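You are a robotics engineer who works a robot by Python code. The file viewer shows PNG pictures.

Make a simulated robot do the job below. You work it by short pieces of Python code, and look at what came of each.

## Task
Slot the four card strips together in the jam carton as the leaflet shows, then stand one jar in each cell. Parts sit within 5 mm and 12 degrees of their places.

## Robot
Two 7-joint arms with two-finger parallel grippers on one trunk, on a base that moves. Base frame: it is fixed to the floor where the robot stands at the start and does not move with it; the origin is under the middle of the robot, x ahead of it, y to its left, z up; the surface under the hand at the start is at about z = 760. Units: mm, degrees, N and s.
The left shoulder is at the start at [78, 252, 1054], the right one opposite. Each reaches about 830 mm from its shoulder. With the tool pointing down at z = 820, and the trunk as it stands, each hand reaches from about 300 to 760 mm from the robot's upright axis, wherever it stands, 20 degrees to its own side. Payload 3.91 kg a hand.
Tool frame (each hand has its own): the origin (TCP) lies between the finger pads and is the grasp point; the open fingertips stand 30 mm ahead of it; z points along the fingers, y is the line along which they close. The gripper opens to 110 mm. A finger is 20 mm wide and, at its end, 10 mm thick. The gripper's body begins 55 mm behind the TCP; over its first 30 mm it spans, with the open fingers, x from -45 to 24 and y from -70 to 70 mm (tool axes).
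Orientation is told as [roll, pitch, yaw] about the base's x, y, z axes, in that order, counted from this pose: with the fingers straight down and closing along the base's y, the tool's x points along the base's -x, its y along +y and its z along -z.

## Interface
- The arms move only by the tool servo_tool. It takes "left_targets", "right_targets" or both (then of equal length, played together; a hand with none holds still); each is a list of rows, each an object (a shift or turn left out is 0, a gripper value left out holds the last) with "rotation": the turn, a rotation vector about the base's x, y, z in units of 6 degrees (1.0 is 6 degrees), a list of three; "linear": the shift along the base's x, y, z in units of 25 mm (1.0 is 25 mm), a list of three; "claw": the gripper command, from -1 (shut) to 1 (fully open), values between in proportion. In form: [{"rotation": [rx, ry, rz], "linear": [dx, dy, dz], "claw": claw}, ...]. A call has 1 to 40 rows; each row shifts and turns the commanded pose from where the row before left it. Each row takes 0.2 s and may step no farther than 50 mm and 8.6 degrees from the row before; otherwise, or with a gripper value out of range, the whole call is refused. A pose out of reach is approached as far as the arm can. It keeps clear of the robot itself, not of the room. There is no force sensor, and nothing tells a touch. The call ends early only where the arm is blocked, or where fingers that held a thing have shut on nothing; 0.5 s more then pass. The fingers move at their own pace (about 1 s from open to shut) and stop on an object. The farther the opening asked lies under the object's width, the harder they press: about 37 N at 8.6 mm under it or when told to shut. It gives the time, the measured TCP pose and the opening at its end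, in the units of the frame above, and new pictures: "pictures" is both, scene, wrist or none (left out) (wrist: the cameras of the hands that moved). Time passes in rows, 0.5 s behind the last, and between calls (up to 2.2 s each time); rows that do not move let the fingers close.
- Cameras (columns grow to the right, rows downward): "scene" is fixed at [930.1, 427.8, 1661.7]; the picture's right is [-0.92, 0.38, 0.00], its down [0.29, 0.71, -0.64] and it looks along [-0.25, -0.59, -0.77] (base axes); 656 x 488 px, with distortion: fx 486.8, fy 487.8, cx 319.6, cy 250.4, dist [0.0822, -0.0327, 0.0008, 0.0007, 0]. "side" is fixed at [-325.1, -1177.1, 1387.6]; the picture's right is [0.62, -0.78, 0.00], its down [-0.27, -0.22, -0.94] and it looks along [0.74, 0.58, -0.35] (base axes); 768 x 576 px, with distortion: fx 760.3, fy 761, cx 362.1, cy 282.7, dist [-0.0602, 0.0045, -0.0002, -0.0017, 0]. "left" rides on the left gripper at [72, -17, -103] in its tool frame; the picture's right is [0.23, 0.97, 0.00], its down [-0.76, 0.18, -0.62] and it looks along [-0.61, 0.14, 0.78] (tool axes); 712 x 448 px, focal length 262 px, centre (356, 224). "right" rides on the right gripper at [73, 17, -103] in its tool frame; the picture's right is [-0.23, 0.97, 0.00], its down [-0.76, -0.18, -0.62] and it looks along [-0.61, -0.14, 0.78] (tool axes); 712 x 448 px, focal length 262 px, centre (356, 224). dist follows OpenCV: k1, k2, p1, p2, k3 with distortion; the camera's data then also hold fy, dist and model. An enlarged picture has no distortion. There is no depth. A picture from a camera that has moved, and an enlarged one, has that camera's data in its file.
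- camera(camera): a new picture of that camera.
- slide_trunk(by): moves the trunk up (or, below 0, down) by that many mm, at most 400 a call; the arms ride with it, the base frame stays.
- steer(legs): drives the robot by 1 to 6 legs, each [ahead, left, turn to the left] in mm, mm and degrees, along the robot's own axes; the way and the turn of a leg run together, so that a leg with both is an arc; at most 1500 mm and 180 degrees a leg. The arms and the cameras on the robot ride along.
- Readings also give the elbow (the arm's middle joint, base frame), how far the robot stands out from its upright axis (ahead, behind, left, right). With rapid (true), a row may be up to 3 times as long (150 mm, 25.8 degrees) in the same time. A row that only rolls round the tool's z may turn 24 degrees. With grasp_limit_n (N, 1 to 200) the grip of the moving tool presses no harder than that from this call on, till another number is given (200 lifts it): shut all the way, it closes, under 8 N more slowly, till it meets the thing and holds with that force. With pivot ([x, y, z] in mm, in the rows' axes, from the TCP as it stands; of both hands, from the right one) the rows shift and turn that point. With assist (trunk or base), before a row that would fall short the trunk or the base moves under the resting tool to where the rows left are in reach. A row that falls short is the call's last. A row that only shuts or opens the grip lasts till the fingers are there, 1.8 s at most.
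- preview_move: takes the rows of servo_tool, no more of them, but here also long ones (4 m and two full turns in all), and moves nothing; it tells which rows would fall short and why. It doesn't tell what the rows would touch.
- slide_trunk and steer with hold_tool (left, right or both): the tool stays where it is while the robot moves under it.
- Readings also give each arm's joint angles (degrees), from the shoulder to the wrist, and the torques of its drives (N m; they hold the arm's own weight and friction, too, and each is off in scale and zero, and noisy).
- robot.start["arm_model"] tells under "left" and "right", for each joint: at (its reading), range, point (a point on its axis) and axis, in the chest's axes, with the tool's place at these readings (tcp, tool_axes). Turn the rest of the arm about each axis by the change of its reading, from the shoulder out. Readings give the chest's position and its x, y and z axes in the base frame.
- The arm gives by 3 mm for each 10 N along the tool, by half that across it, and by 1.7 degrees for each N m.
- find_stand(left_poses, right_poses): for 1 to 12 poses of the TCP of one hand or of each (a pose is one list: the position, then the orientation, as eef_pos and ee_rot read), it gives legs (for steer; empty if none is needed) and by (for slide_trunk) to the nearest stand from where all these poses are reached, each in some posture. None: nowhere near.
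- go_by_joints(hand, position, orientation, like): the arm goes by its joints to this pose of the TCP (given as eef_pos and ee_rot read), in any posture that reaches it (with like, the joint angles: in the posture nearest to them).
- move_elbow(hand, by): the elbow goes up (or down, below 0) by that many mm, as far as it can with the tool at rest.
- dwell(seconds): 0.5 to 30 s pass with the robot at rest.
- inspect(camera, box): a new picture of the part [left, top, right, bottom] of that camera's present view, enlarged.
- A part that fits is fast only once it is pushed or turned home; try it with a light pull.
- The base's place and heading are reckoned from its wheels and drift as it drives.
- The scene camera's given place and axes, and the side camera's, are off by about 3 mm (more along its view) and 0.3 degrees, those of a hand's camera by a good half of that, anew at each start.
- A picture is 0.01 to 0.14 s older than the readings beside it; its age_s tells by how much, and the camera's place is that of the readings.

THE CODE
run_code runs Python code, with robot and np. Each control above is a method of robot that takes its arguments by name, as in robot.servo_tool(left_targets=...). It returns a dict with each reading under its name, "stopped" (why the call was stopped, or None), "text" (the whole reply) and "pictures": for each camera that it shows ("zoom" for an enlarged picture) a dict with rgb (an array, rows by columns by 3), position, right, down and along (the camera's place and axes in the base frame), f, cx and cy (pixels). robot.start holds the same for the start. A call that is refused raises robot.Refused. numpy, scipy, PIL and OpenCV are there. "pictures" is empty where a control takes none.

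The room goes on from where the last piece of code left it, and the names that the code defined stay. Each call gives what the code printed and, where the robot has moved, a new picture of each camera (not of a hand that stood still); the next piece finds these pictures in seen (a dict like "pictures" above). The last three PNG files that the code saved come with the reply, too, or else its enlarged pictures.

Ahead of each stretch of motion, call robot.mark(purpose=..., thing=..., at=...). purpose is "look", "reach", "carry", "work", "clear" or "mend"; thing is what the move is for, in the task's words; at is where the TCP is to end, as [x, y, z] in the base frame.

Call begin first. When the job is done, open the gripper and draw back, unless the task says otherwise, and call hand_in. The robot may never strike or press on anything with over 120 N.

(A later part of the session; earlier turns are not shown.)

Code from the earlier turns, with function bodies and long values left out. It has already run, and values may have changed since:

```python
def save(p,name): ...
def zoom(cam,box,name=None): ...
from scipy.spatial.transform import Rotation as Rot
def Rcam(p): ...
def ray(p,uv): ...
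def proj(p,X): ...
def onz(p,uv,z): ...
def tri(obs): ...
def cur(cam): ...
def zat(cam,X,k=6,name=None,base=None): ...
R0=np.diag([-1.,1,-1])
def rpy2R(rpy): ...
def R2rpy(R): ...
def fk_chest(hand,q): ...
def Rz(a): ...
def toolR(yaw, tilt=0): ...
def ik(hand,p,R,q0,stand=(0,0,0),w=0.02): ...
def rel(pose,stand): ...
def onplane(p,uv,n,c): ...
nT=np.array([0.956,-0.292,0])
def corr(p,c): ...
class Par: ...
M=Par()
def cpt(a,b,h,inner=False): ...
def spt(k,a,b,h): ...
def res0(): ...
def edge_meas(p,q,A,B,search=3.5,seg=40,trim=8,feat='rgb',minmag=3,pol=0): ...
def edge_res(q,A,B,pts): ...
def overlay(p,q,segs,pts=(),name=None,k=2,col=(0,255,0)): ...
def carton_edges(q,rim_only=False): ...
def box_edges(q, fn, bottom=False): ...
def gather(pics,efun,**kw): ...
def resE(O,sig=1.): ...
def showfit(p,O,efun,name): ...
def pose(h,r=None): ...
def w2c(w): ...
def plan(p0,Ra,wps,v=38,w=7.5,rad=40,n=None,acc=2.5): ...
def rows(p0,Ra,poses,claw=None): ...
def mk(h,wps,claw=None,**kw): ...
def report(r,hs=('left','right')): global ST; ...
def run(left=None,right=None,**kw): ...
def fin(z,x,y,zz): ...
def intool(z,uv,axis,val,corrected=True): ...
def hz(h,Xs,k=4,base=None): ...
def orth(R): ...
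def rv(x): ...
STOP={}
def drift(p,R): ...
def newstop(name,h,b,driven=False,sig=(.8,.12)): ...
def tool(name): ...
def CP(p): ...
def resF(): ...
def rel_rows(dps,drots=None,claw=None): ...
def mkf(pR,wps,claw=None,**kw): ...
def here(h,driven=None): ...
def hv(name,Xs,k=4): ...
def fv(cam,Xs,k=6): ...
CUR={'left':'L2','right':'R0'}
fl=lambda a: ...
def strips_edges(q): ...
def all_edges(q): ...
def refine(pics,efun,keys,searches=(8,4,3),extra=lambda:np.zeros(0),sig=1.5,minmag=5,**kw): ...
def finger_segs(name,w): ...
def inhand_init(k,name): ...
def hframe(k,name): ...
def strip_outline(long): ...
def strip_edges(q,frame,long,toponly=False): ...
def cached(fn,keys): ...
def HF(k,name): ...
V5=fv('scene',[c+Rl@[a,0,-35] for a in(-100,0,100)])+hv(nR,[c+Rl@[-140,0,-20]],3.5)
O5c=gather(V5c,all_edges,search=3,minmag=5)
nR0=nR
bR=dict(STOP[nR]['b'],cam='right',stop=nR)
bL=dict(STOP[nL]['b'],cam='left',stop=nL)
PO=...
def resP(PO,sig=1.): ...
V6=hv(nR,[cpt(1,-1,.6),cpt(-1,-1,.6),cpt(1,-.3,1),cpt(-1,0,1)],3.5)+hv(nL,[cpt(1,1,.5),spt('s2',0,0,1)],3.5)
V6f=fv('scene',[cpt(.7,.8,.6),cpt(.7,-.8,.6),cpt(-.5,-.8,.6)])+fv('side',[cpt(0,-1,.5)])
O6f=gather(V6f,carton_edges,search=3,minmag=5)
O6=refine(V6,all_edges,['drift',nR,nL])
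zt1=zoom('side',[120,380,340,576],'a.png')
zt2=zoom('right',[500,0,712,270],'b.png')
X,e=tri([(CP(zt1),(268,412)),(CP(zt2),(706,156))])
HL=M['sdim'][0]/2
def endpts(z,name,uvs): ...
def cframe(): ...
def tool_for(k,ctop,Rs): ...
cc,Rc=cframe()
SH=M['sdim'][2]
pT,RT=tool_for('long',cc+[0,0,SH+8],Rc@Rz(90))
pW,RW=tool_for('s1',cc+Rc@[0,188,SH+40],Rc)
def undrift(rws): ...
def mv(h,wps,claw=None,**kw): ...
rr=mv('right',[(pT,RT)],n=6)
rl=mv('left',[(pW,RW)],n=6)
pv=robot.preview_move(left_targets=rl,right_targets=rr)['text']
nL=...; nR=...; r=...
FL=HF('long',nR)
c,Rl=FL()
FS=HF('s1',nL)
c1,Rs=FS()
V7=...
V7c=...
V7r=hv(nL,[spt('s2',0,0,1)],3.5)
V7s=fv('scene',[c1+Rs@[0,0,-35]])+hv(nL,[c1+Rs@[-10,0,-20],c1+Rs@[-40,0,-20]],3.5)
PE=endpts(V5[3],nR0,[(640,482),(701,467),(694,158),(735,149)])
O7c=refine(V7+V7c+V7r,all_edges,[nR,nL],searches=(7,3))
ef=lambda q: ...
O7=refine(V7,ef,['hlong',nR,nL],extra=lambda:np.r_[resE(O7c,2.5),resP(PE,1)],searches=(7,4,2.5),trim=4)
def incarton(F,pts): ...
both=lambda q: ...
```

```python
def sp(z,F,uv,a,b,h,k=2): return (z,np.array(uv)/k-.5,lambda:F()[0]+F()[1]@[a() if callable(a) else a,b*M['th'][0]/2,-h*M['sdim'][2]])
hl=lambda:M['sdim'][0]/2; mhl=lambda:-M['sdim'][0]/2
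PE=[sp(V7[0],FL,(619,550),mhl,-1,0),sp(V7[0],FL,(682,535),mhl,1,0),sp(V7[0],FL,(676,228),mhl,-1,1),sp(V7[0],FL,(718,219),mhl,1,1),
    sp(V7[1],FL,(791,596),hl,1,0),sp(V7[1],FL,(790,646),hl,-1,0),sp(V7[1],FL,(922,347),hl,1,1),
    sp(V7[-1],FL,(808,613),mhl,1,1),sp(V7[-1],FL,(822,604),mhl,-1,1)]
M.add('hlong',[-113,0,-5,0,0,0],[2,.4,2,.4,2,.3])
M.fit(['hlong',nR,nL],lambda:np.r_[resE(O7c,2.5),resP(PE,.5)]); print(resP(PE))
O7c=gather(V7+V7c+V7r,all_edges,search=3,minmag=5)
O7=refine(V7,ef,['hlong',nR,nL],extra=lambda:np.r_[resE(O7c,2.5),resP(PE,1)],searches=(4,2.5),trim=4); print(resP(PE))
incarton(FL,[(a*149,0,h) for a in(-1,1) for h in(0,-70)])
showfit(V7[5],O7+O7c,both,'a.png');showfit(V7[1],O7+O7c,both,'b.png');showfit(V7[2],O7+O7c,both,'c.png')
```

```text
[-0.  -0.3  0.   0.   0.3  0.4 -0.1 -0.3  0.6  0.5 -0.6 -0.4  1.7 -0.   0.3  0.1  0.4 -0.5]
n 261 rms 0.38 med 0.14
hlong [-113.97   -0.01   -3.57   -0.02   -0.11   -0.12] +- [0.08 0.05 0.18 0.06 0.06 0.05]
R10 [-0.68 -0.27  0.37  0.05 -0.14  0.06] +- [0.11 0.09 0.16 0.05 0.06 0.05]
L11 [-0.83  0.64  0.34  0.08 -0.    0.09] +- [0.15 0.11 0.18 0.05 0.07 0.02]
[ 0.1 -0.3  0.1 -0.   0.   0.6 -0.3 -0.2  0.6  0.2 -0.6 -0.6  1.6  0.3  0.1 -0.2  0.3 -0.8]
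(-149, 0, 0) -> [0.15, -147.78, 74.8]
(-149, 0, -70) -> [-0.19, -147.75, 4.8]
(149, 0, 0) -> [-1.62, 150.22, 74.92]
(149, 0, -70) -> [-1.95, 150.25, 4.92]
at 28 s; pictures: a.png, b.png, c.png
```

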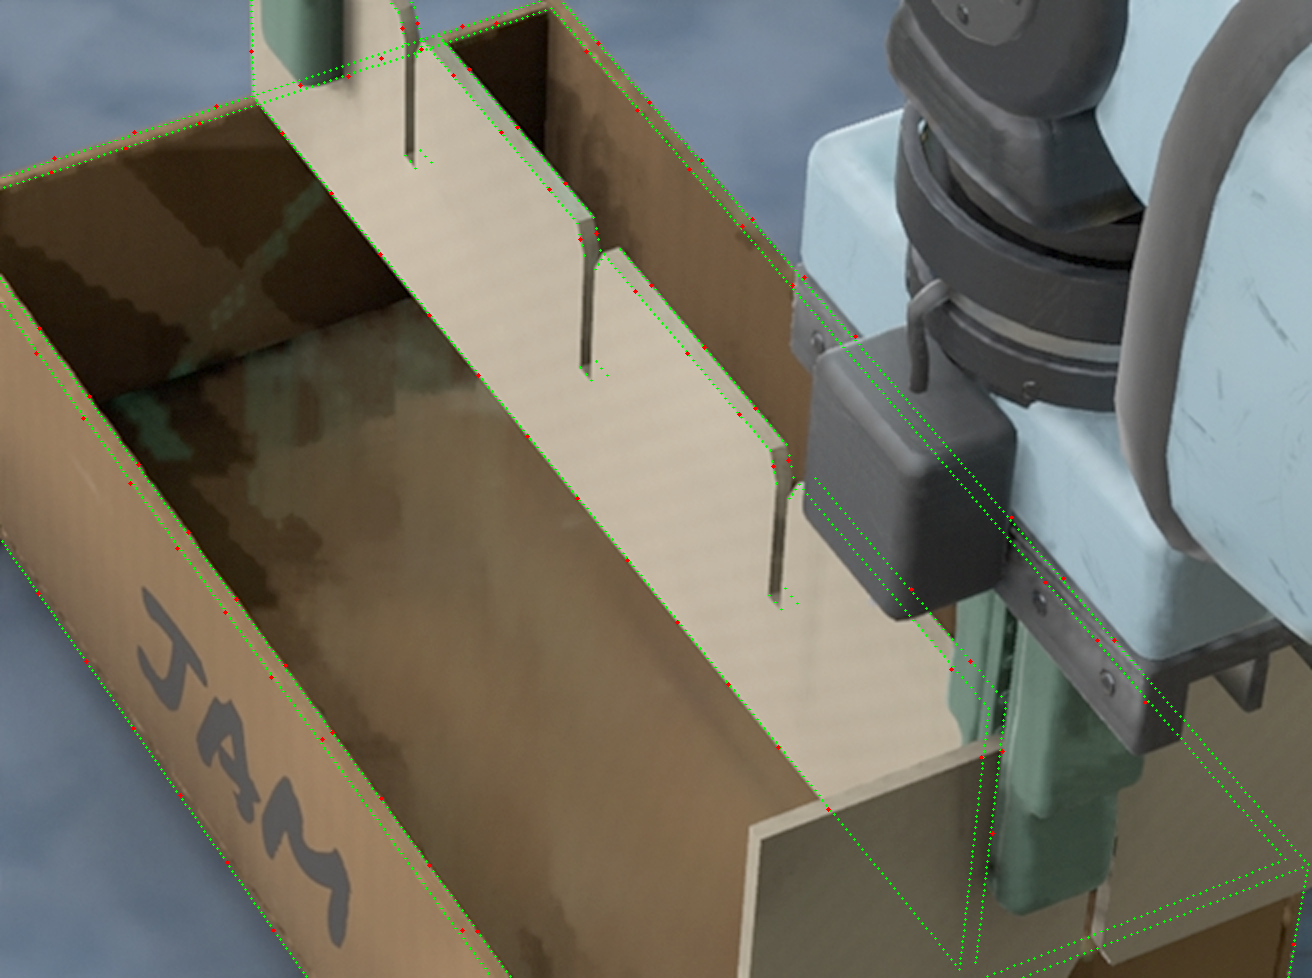

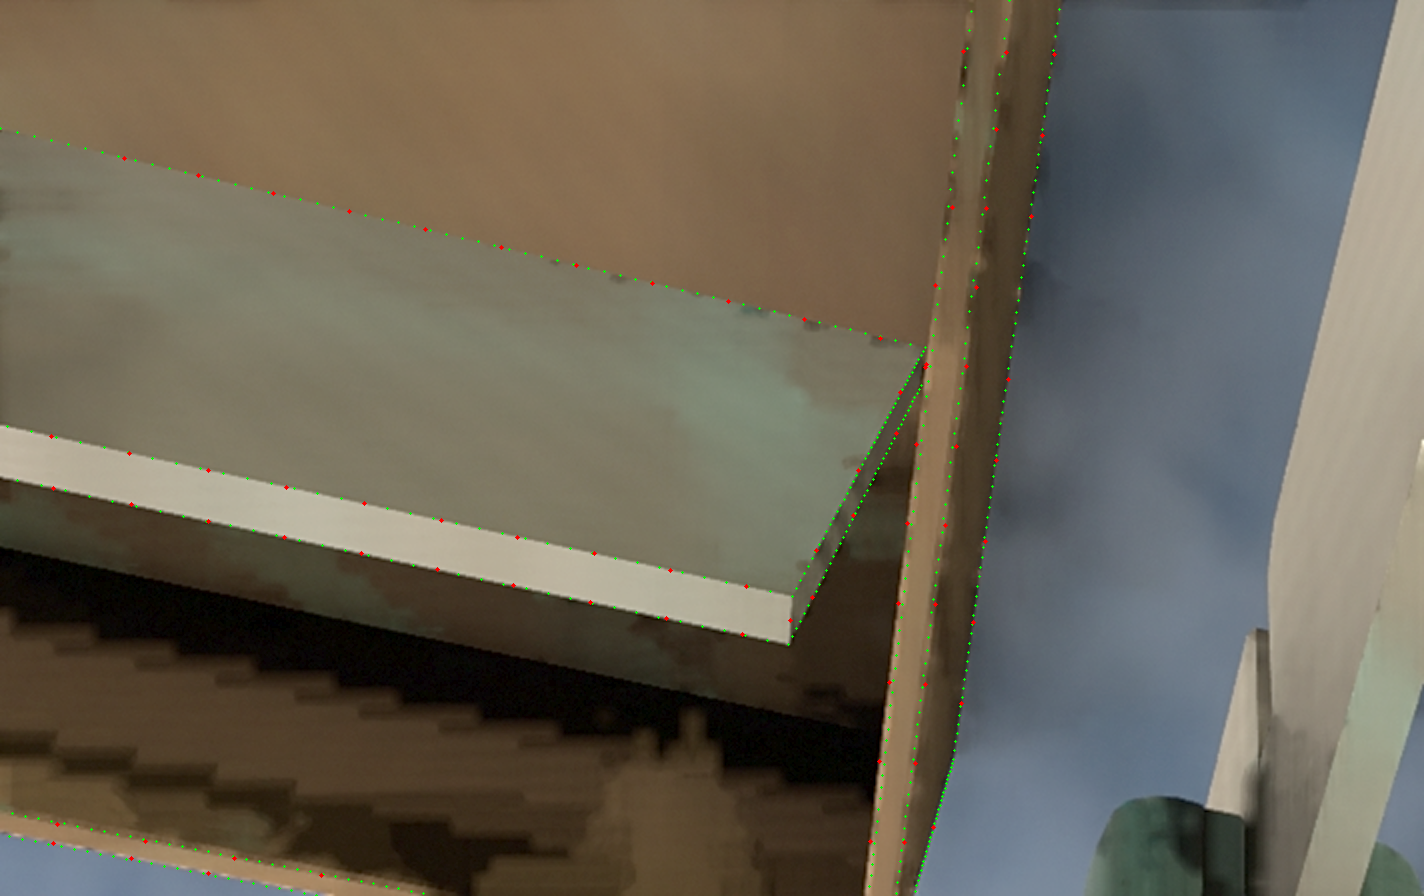

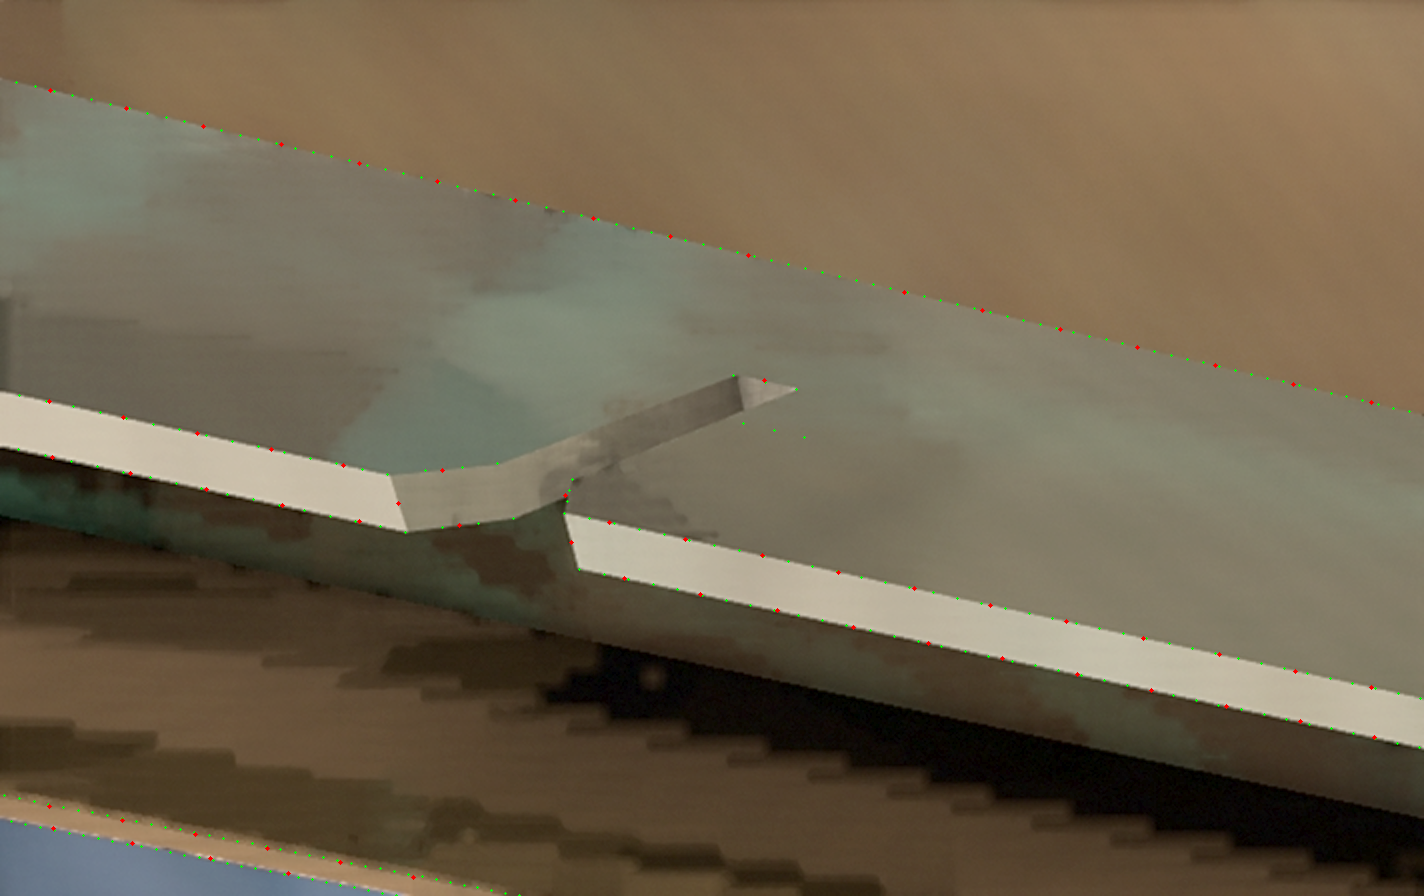

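```python
efs=lambda q:strip_edges(q,FS,False)
O7s=refine(V7s,efs,['hs1'],searches=(6,4,2.5),trim=4)
showfit(V7s[0],O7s,efs,'a.png'); showfit(V7s[1],O7s,efs,'b.png')
M.add('hlong',M['hlong'],[.2,.1,.2,.1,.2,.1])
pT,RT=tool_for('long',cc+[0,0,SH+2.5],Rc@Rz(90)); print(pT-tool(nR)[0])
r=run(right=mv('right',[(pT,RT)],n=1))
def look_long(searches=(7,4,2.5)):
    global nR,nL,FL,V,Oa,Ob,ef
    nR=here('right'); nL=here('left'); FL=HF('long',nR); c,Rl=FL()
    V=hv(nR,[c+Rl@[-140,0,-40]],3.5)+hv(nL,[c+Rl@[135,0,-40],c+Rl@[60,0,-30]],3.5)+fv('scene',[c+Rl@[0,0,-45]])+fv('side',[c+Rl@[-140,0,-50]])
    Vc=hv(nR,[cpt(1,-.7,1),cpt(-1,-.7,1)],3)+hv(nL,[cpt(1,.5,1),spt('s2',0,0,1)],3.5)
    Oa=refine(V[:3]+Vc,all_edges,[nR,nL],searches=(6,3))
    ef=lambda q:strip_edges(q,FL,True)
    Ob=refine(V,ef,['hlong',nR,nL],extra=lambda:resE(Oa,2.5),searches=searches,trim=4)
    incarton(FL,[(a*149,0,h) for a in(-1,1) for h in(0,-70)])
look_long(); showfit(V[1],Oa+Ob,both,'c.png')
```

```text
n 81 rms 0.48 med 0.17
hs1 [15.96 -0.03 -4.24  0.09 -0.16  0.01] +- [0.27 0.06 0.19 0.06 0.23 0.06]
[ 0.2 -1.2 -2.5]
t 28.5 stopped None base [154.9, -353.8, 3.6] chest [216.9, -347.0, 1063.2]
right [554.1, -497.1, 903.5] [-0.1, 0.5, 95.1] w 2.4 q [131.0, 46.2, -90.6, 130.3, 97.6, -90.8, -7.5] elbow [513.1, -801.8, 1088.5] 
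   tq [11.63, -0.18, 4.58, -1.51, -0.01, 0.01, 0.0]
n 233 rms 1.52 med 1.11
R12 [-0.34 -0.53  1.03  0.04 -0.03  0.16] +- [0.21 0.1  0.14 0.07 0.11 0.05]
L13 [-0.88  0.5   0.23  0.08 -0.04  0.12] +- [0.25 0.16 0.34 0.07 0.11 0.04]
n 178 rms 0.44 med 0.14
hlong [-114.08   -0.05   -3.57   -0.01   -0.13   -0.06] +- [0.1  0.05 0.15 0.06 0.08 0.06]
R12 [-0.62 -0.33  0.91 -0.03 -0.16  0.04] +- [0.13 0.1  0.15 0.07 0.07 0.06]
L13 [-1.01  0.58  0.46  0.05 -0.04  0.08] +- [0.18 0.15 0.24 0.07 0.08 0.02]
(-149, 0, 0) -> [0.45, -147.88, 71.8]
(-149, 0, -70) -> [0.69, -148.15, 1.8]
(149, 0, 0) -> [1.05, 150.12, 70.64]
(149, 0, -70) -> [1.29, 149.85, 0.64]
at 29 s; pictures: scene, right, side, a.png, b.png, c.png
```

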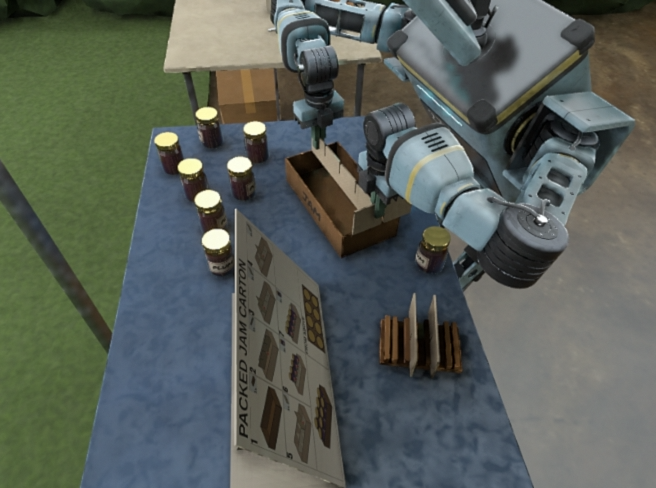

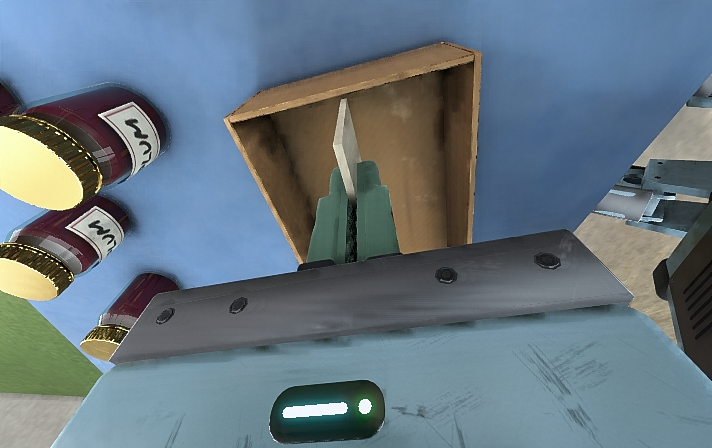

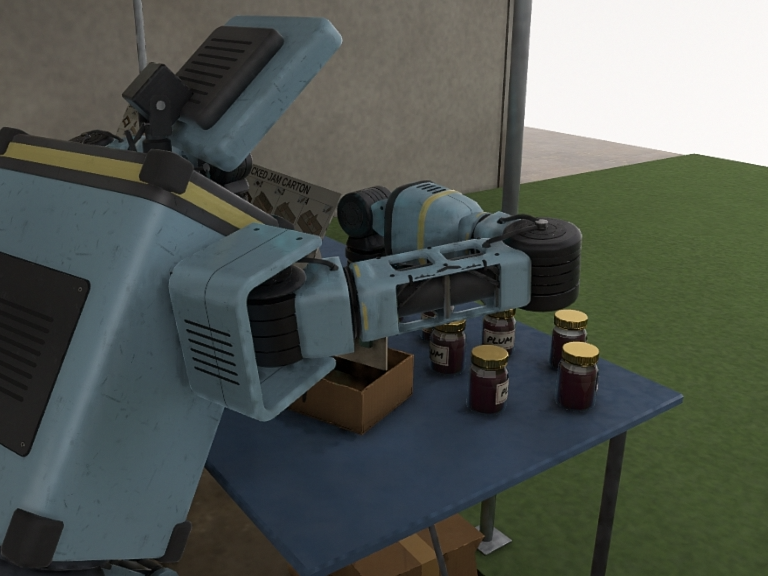

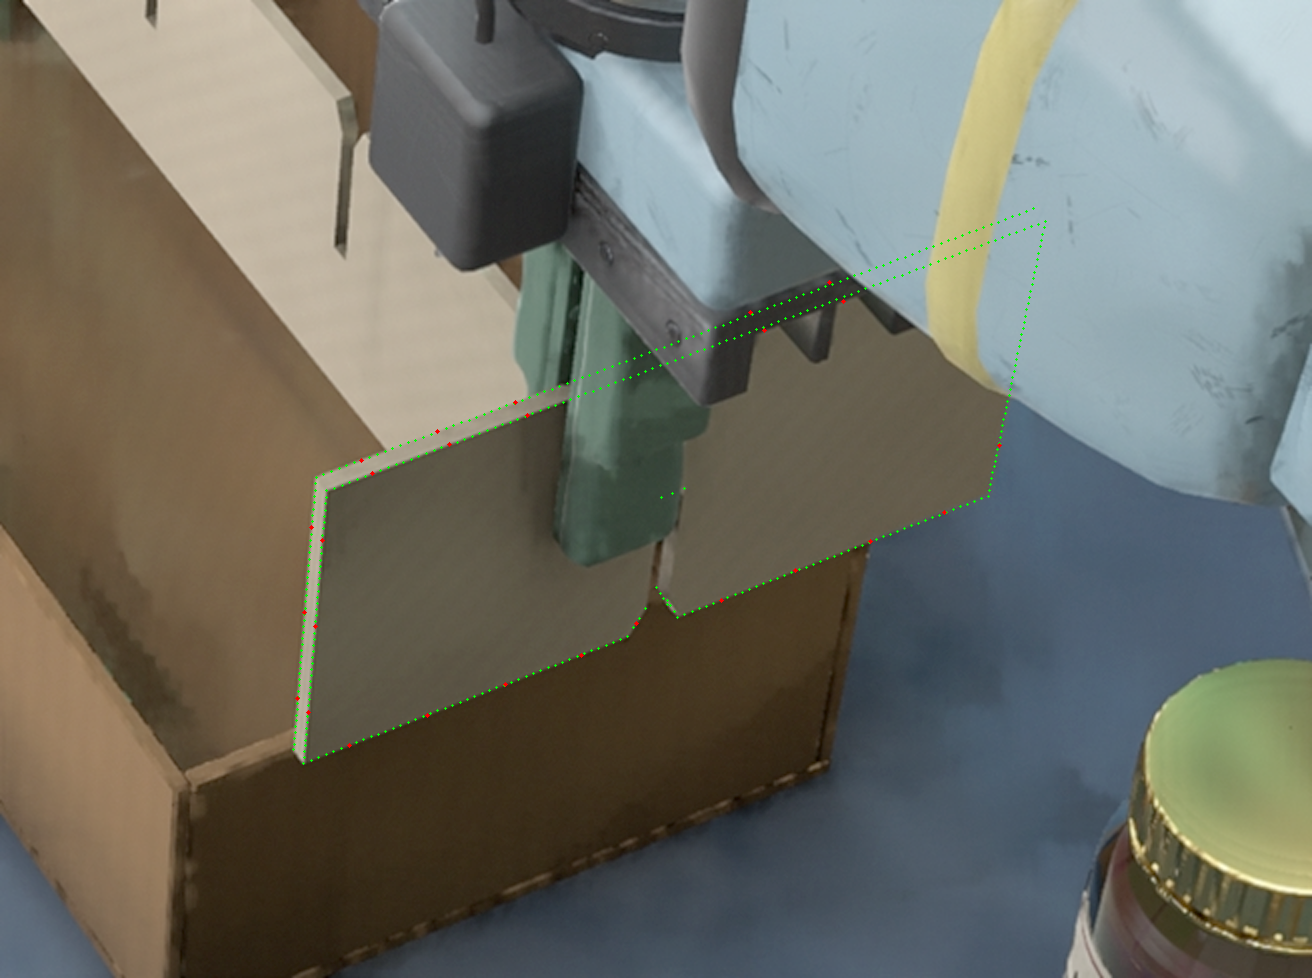

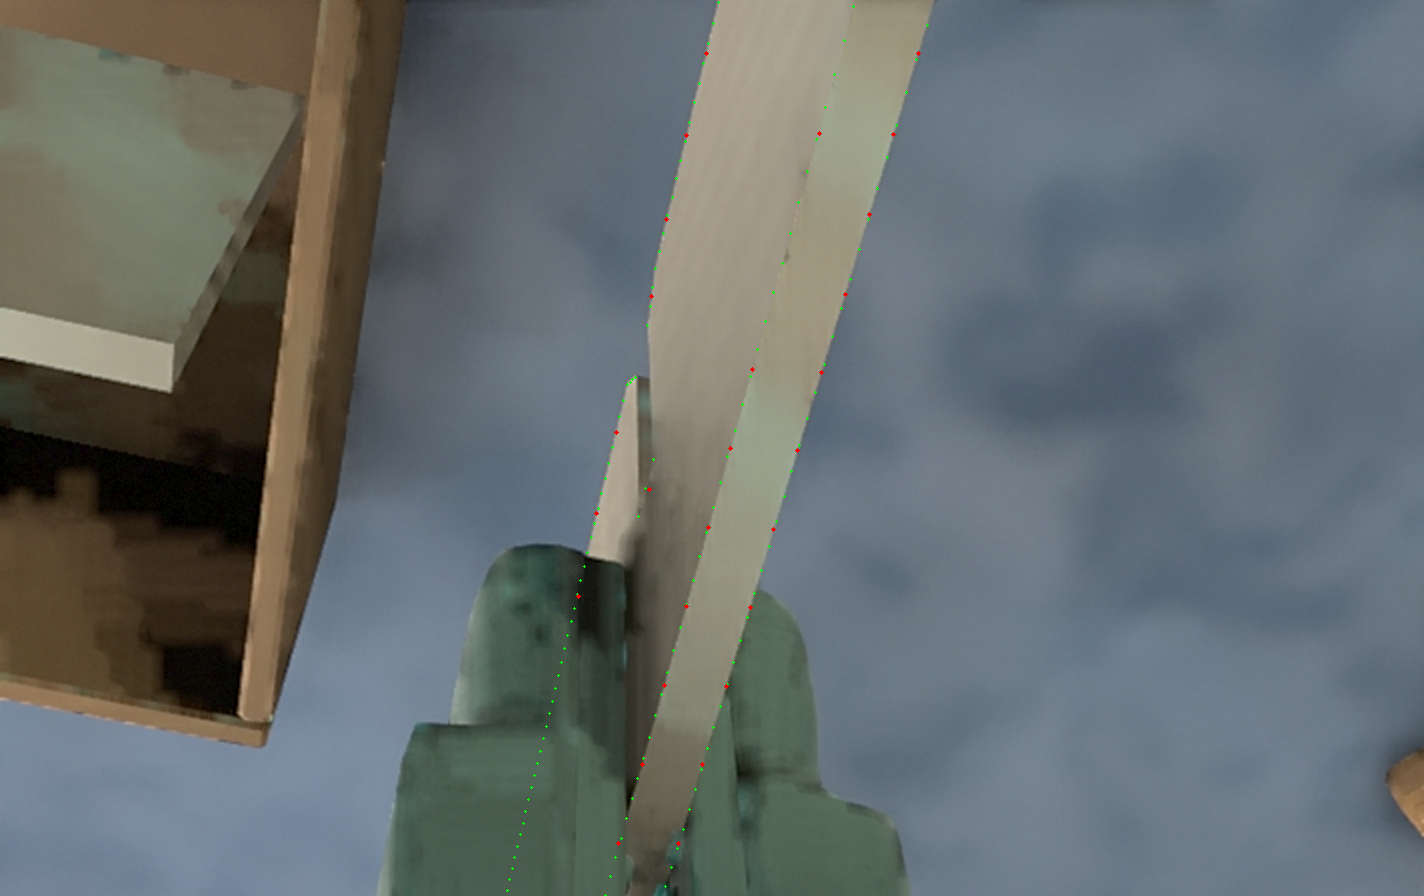

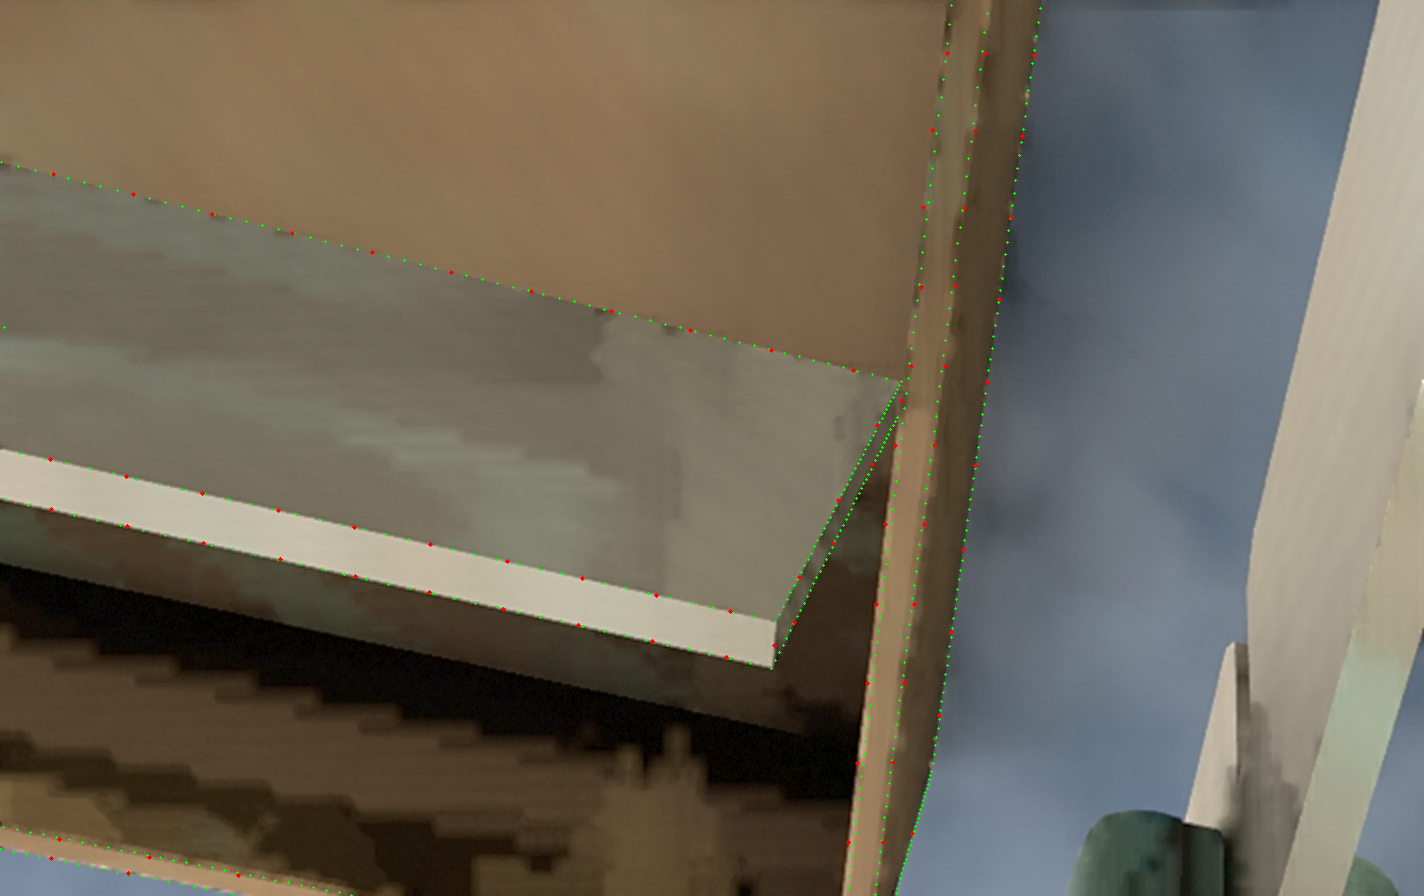

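```python
pT,RT=tool_for('long',cc+[0,0,SH+1.5],Rc@Rz(90)); p,R=tool(nR); print(pT-p)
Rm=Rot.from_rotvec(.6*Rot.from_matrix(RT@R.T).as_rotvec()).as_matrix()@R
rr=mv('right',[(pT,Rm)],n=1)+rel_rows([[0,0,-2],[0,0,-5],[0,0,-5]])
r=run(right=rr); look_long(); showfit(V[1],Oa+Ob,both,'c.png')
```

```text
[-0.4 -1.1 -0.4]
t 29.6 stopped None base [154.9, -353.8, 3.6] chest [214.0, -346.5, 1061.2]
right [551.0, -498.2, 899.7] [-0.4, 1.5, 95.0] w 2.4 q [130.6, 45.8, -91.0, 130.5, 96.6, -91.3, -6.9] elbow [512.6, -802.1, 1083.7] 
   tq [6.76, -0.86, 0.6, -0.8, -0.15, 0.55, 0.0]
n 192 rms 1.5 med 1.12
R14 [-0.01 -0.09  1.05 -0.04 -0.04  0.09] +- [0.2  0.1  0.14 0.07 0.11 0.05]
L15 [-1.14 -0.91  0.72  0.16 -0.03 -0.01] +- [0.28 0.18 0.29 0.08 0.11 0.04]
n 116 rms 0.48 med 0.19
hlong [-114.03   -0.1    -3.29   -0.03   -0.14    0.01] +- [0.11 0.05 0.15 0.06 0.09 0.06]
R14 [-0.15  0.    0.57 -0.01 -0.11 -0.05] +- [0.14 0.1  0.16 0.07 0.08 0.06]
L15 [-1.64 -0.74  0.79  0.07 -0.13 -0.06] +- [0.24 0.21 0.35 0.09 0.09 0.05]
(-149, 0, 0) -> [-0.57, -148.45, 69.08]
(-149, 0, -70) -> [-0.0, -150.0, -0.9]
(149, 0, 0) -> [1.27, 149.47, 62.5]
(149, 0, -70) -> [1.84, 147.92, -7.48]
at 30 s; pictures: scene, right, side, c.png
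```

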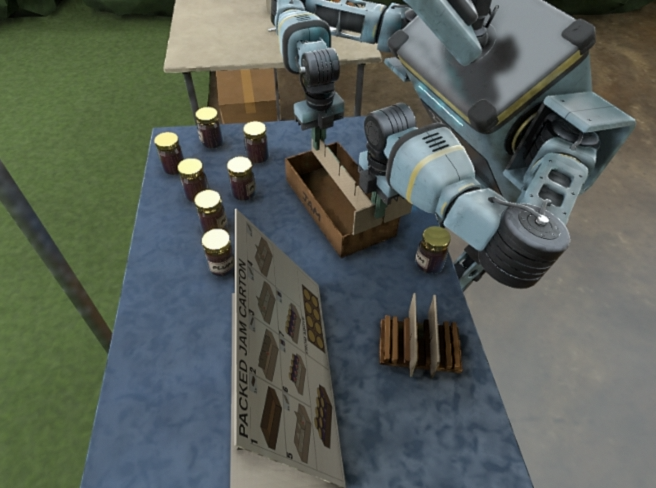

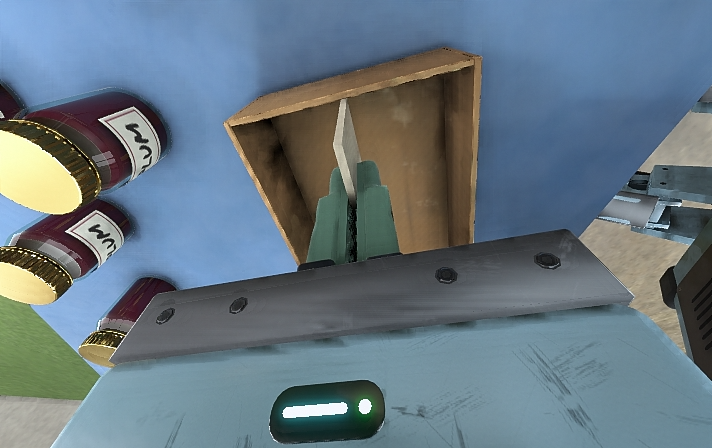

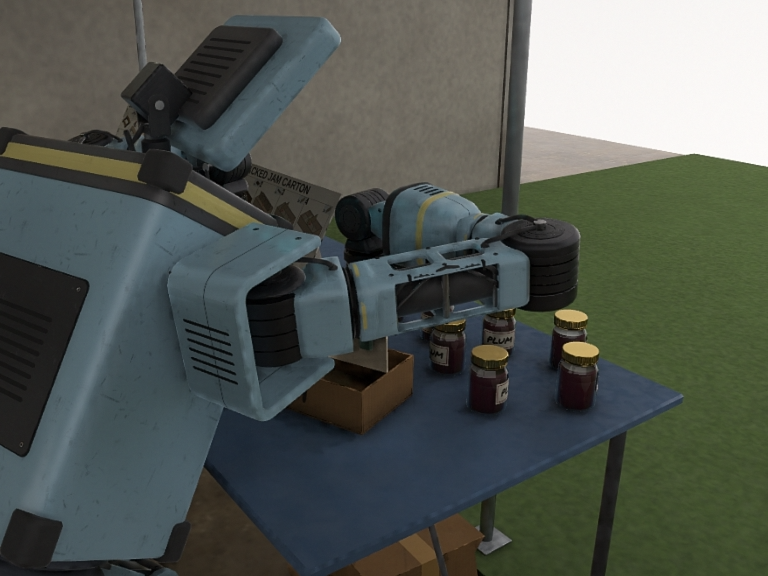

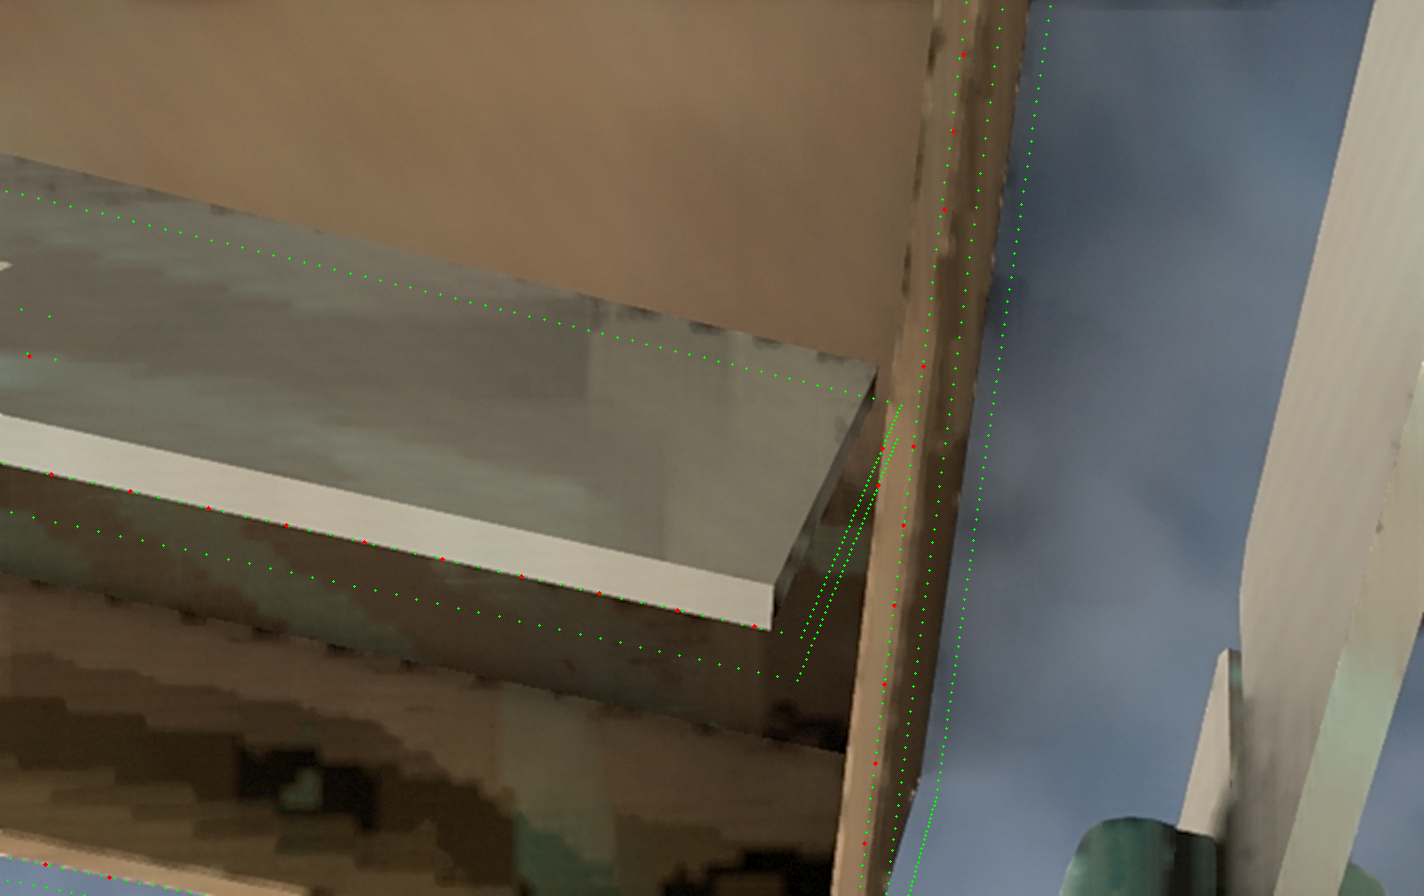

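```python
c,Rl=FL()
za=hv(nR,[c+Rl@[-149,0,-70]],8)[0]; save(za,'a.png')
zb_=fv('side',[c+Rl@[-149,0,-70]],12)[0]; save(zb_,'b.png')
showfit(V[0],Oa+Ob,both,'c.png')
```

```text
at 30 s; pictures: a.png, b.png, c.png
```

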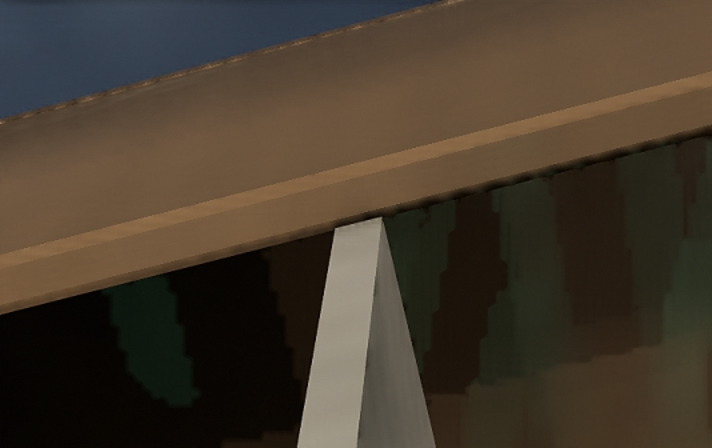

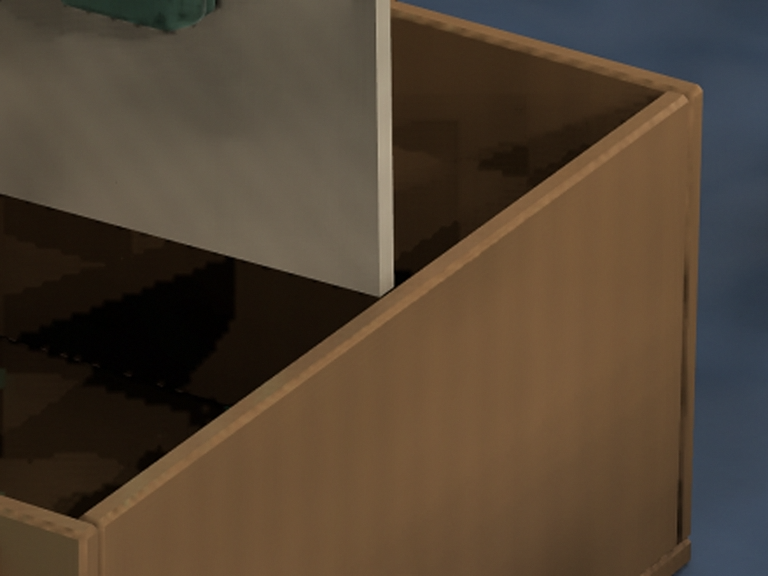

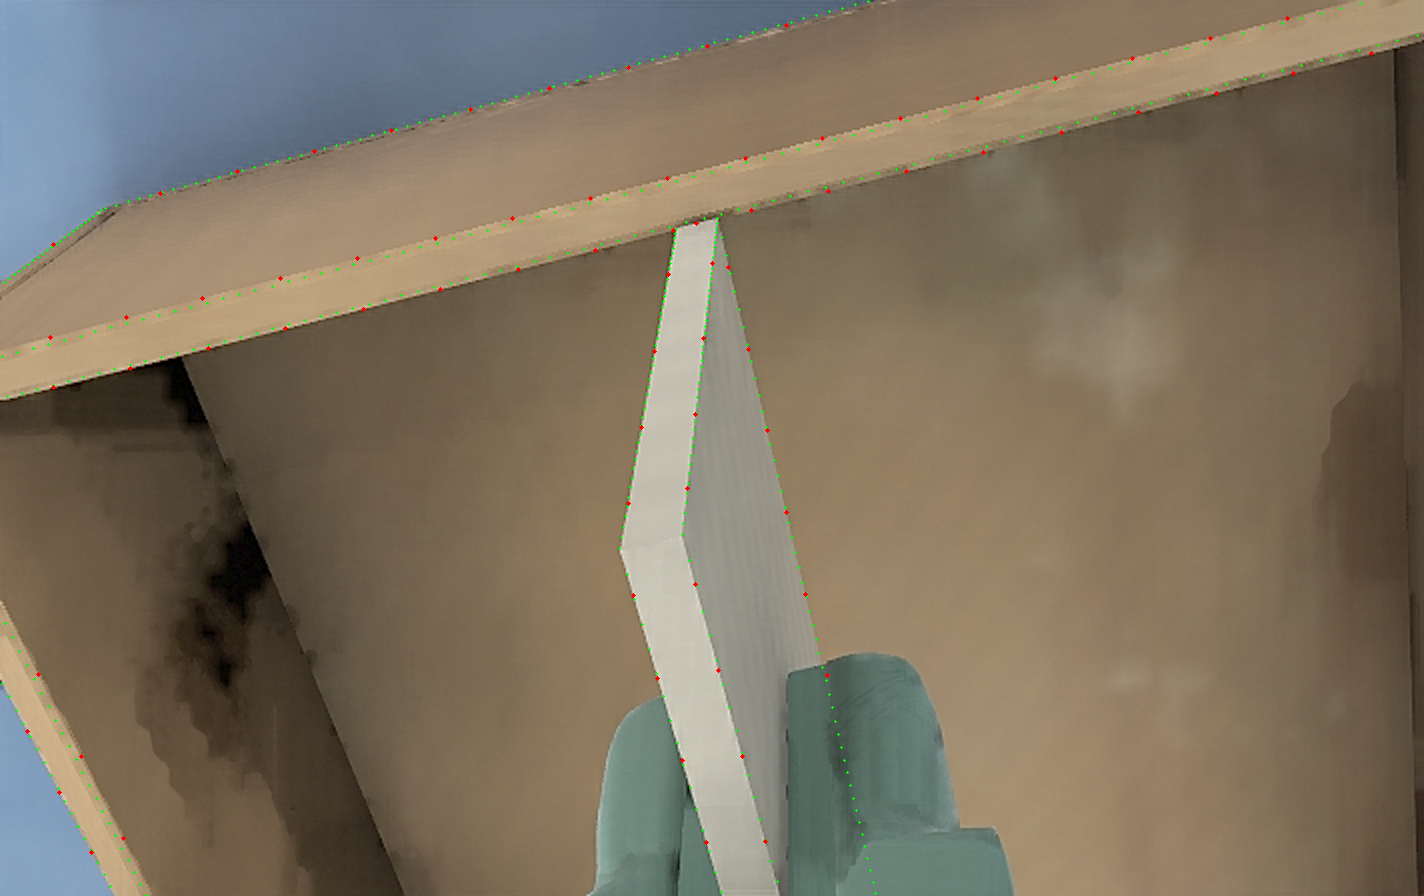

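```python
robot.mark(purpose='mend',thing='long card strip',at=fl(pT+[0,1.3,-6]))
pc_=pT+[0,0,-12]; Rcm=Rm
piv=pc_+Rcm@[35,0,66]; Rt=rv(-1.0*Rc[:,0])
p1=piv+Rt@(pc_-piv)+[0,0,11.5]; R1=Rt@Rcm
rr=undrift(rows(pc_,Rcm,[((pc_+p1)/2,rv(-.5*Rc[:,0])@Rcm),(p1+.4*Rc[:,1],R1),(p1+1.3*Rc[:,1],R1)]))
r=run(right=rr); look_long(); showfit(V[1],Oa+Ob,both,'c.png'); showfit(V[0],Oa+Ob,both,'b.png')
```

```text
t 30.5 stopped None base [154.9, -353.8, 3.6] chest [215.4, -348.3, 1062.8]
right [551.0, -497.3, 901.9] [-0.2, 1.1, 94.9] w 2.4 q [131.9, 45.7, -91.8, 130.5, 97.4, -90.6, -6.8] elbow [511.3, -801.0, 1091.2] 
   tq [12.03, -0.99, 4.62, -1.52, 0.01, -0.06, -0.04]
n 205 rms 1.49 med 0.98
R16 [ 0.19 -0.47  1.23  0.06 -0.03  0.06] +- [0.21 0.1  0.14 0.07 0.11 0.05]
L17 [-0.54  0.76  1.06  0.09 -0.06  0.05] +- [0.27 0.19 0.27 0.07 0.1  0.04]
n 174 rms 0.54 med 0.13
hlong [-114.02   -0.03   -3.6    -0.02    0.02   -0.07] +- [0.1  0.05 0.15 0.06 0.09 0.06]
R16 [-0.09 -0.37  1.12  0.01 -0.17 -0.01] +- [0.12 0.1  0.15 0.07 0.07 0.06]
L17 [-0.19  0.9   0.82  0.09  0.04  0.09] +- [0.21 0.18 0.24 0.08 0.08 0.03]
(-149, 0, 0) -> [-0.87, -147.39, 70.67]
(-149, 0, -70) -> [-0.48, -148.88, 0.69]
(149, 0, 0) -> [0.12, 150.54, 64.31]
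(149, 0, -70) -> [0.52, 149.05, -5.67]
at 31 s; pictures: scene, side, c.png, b.png
```

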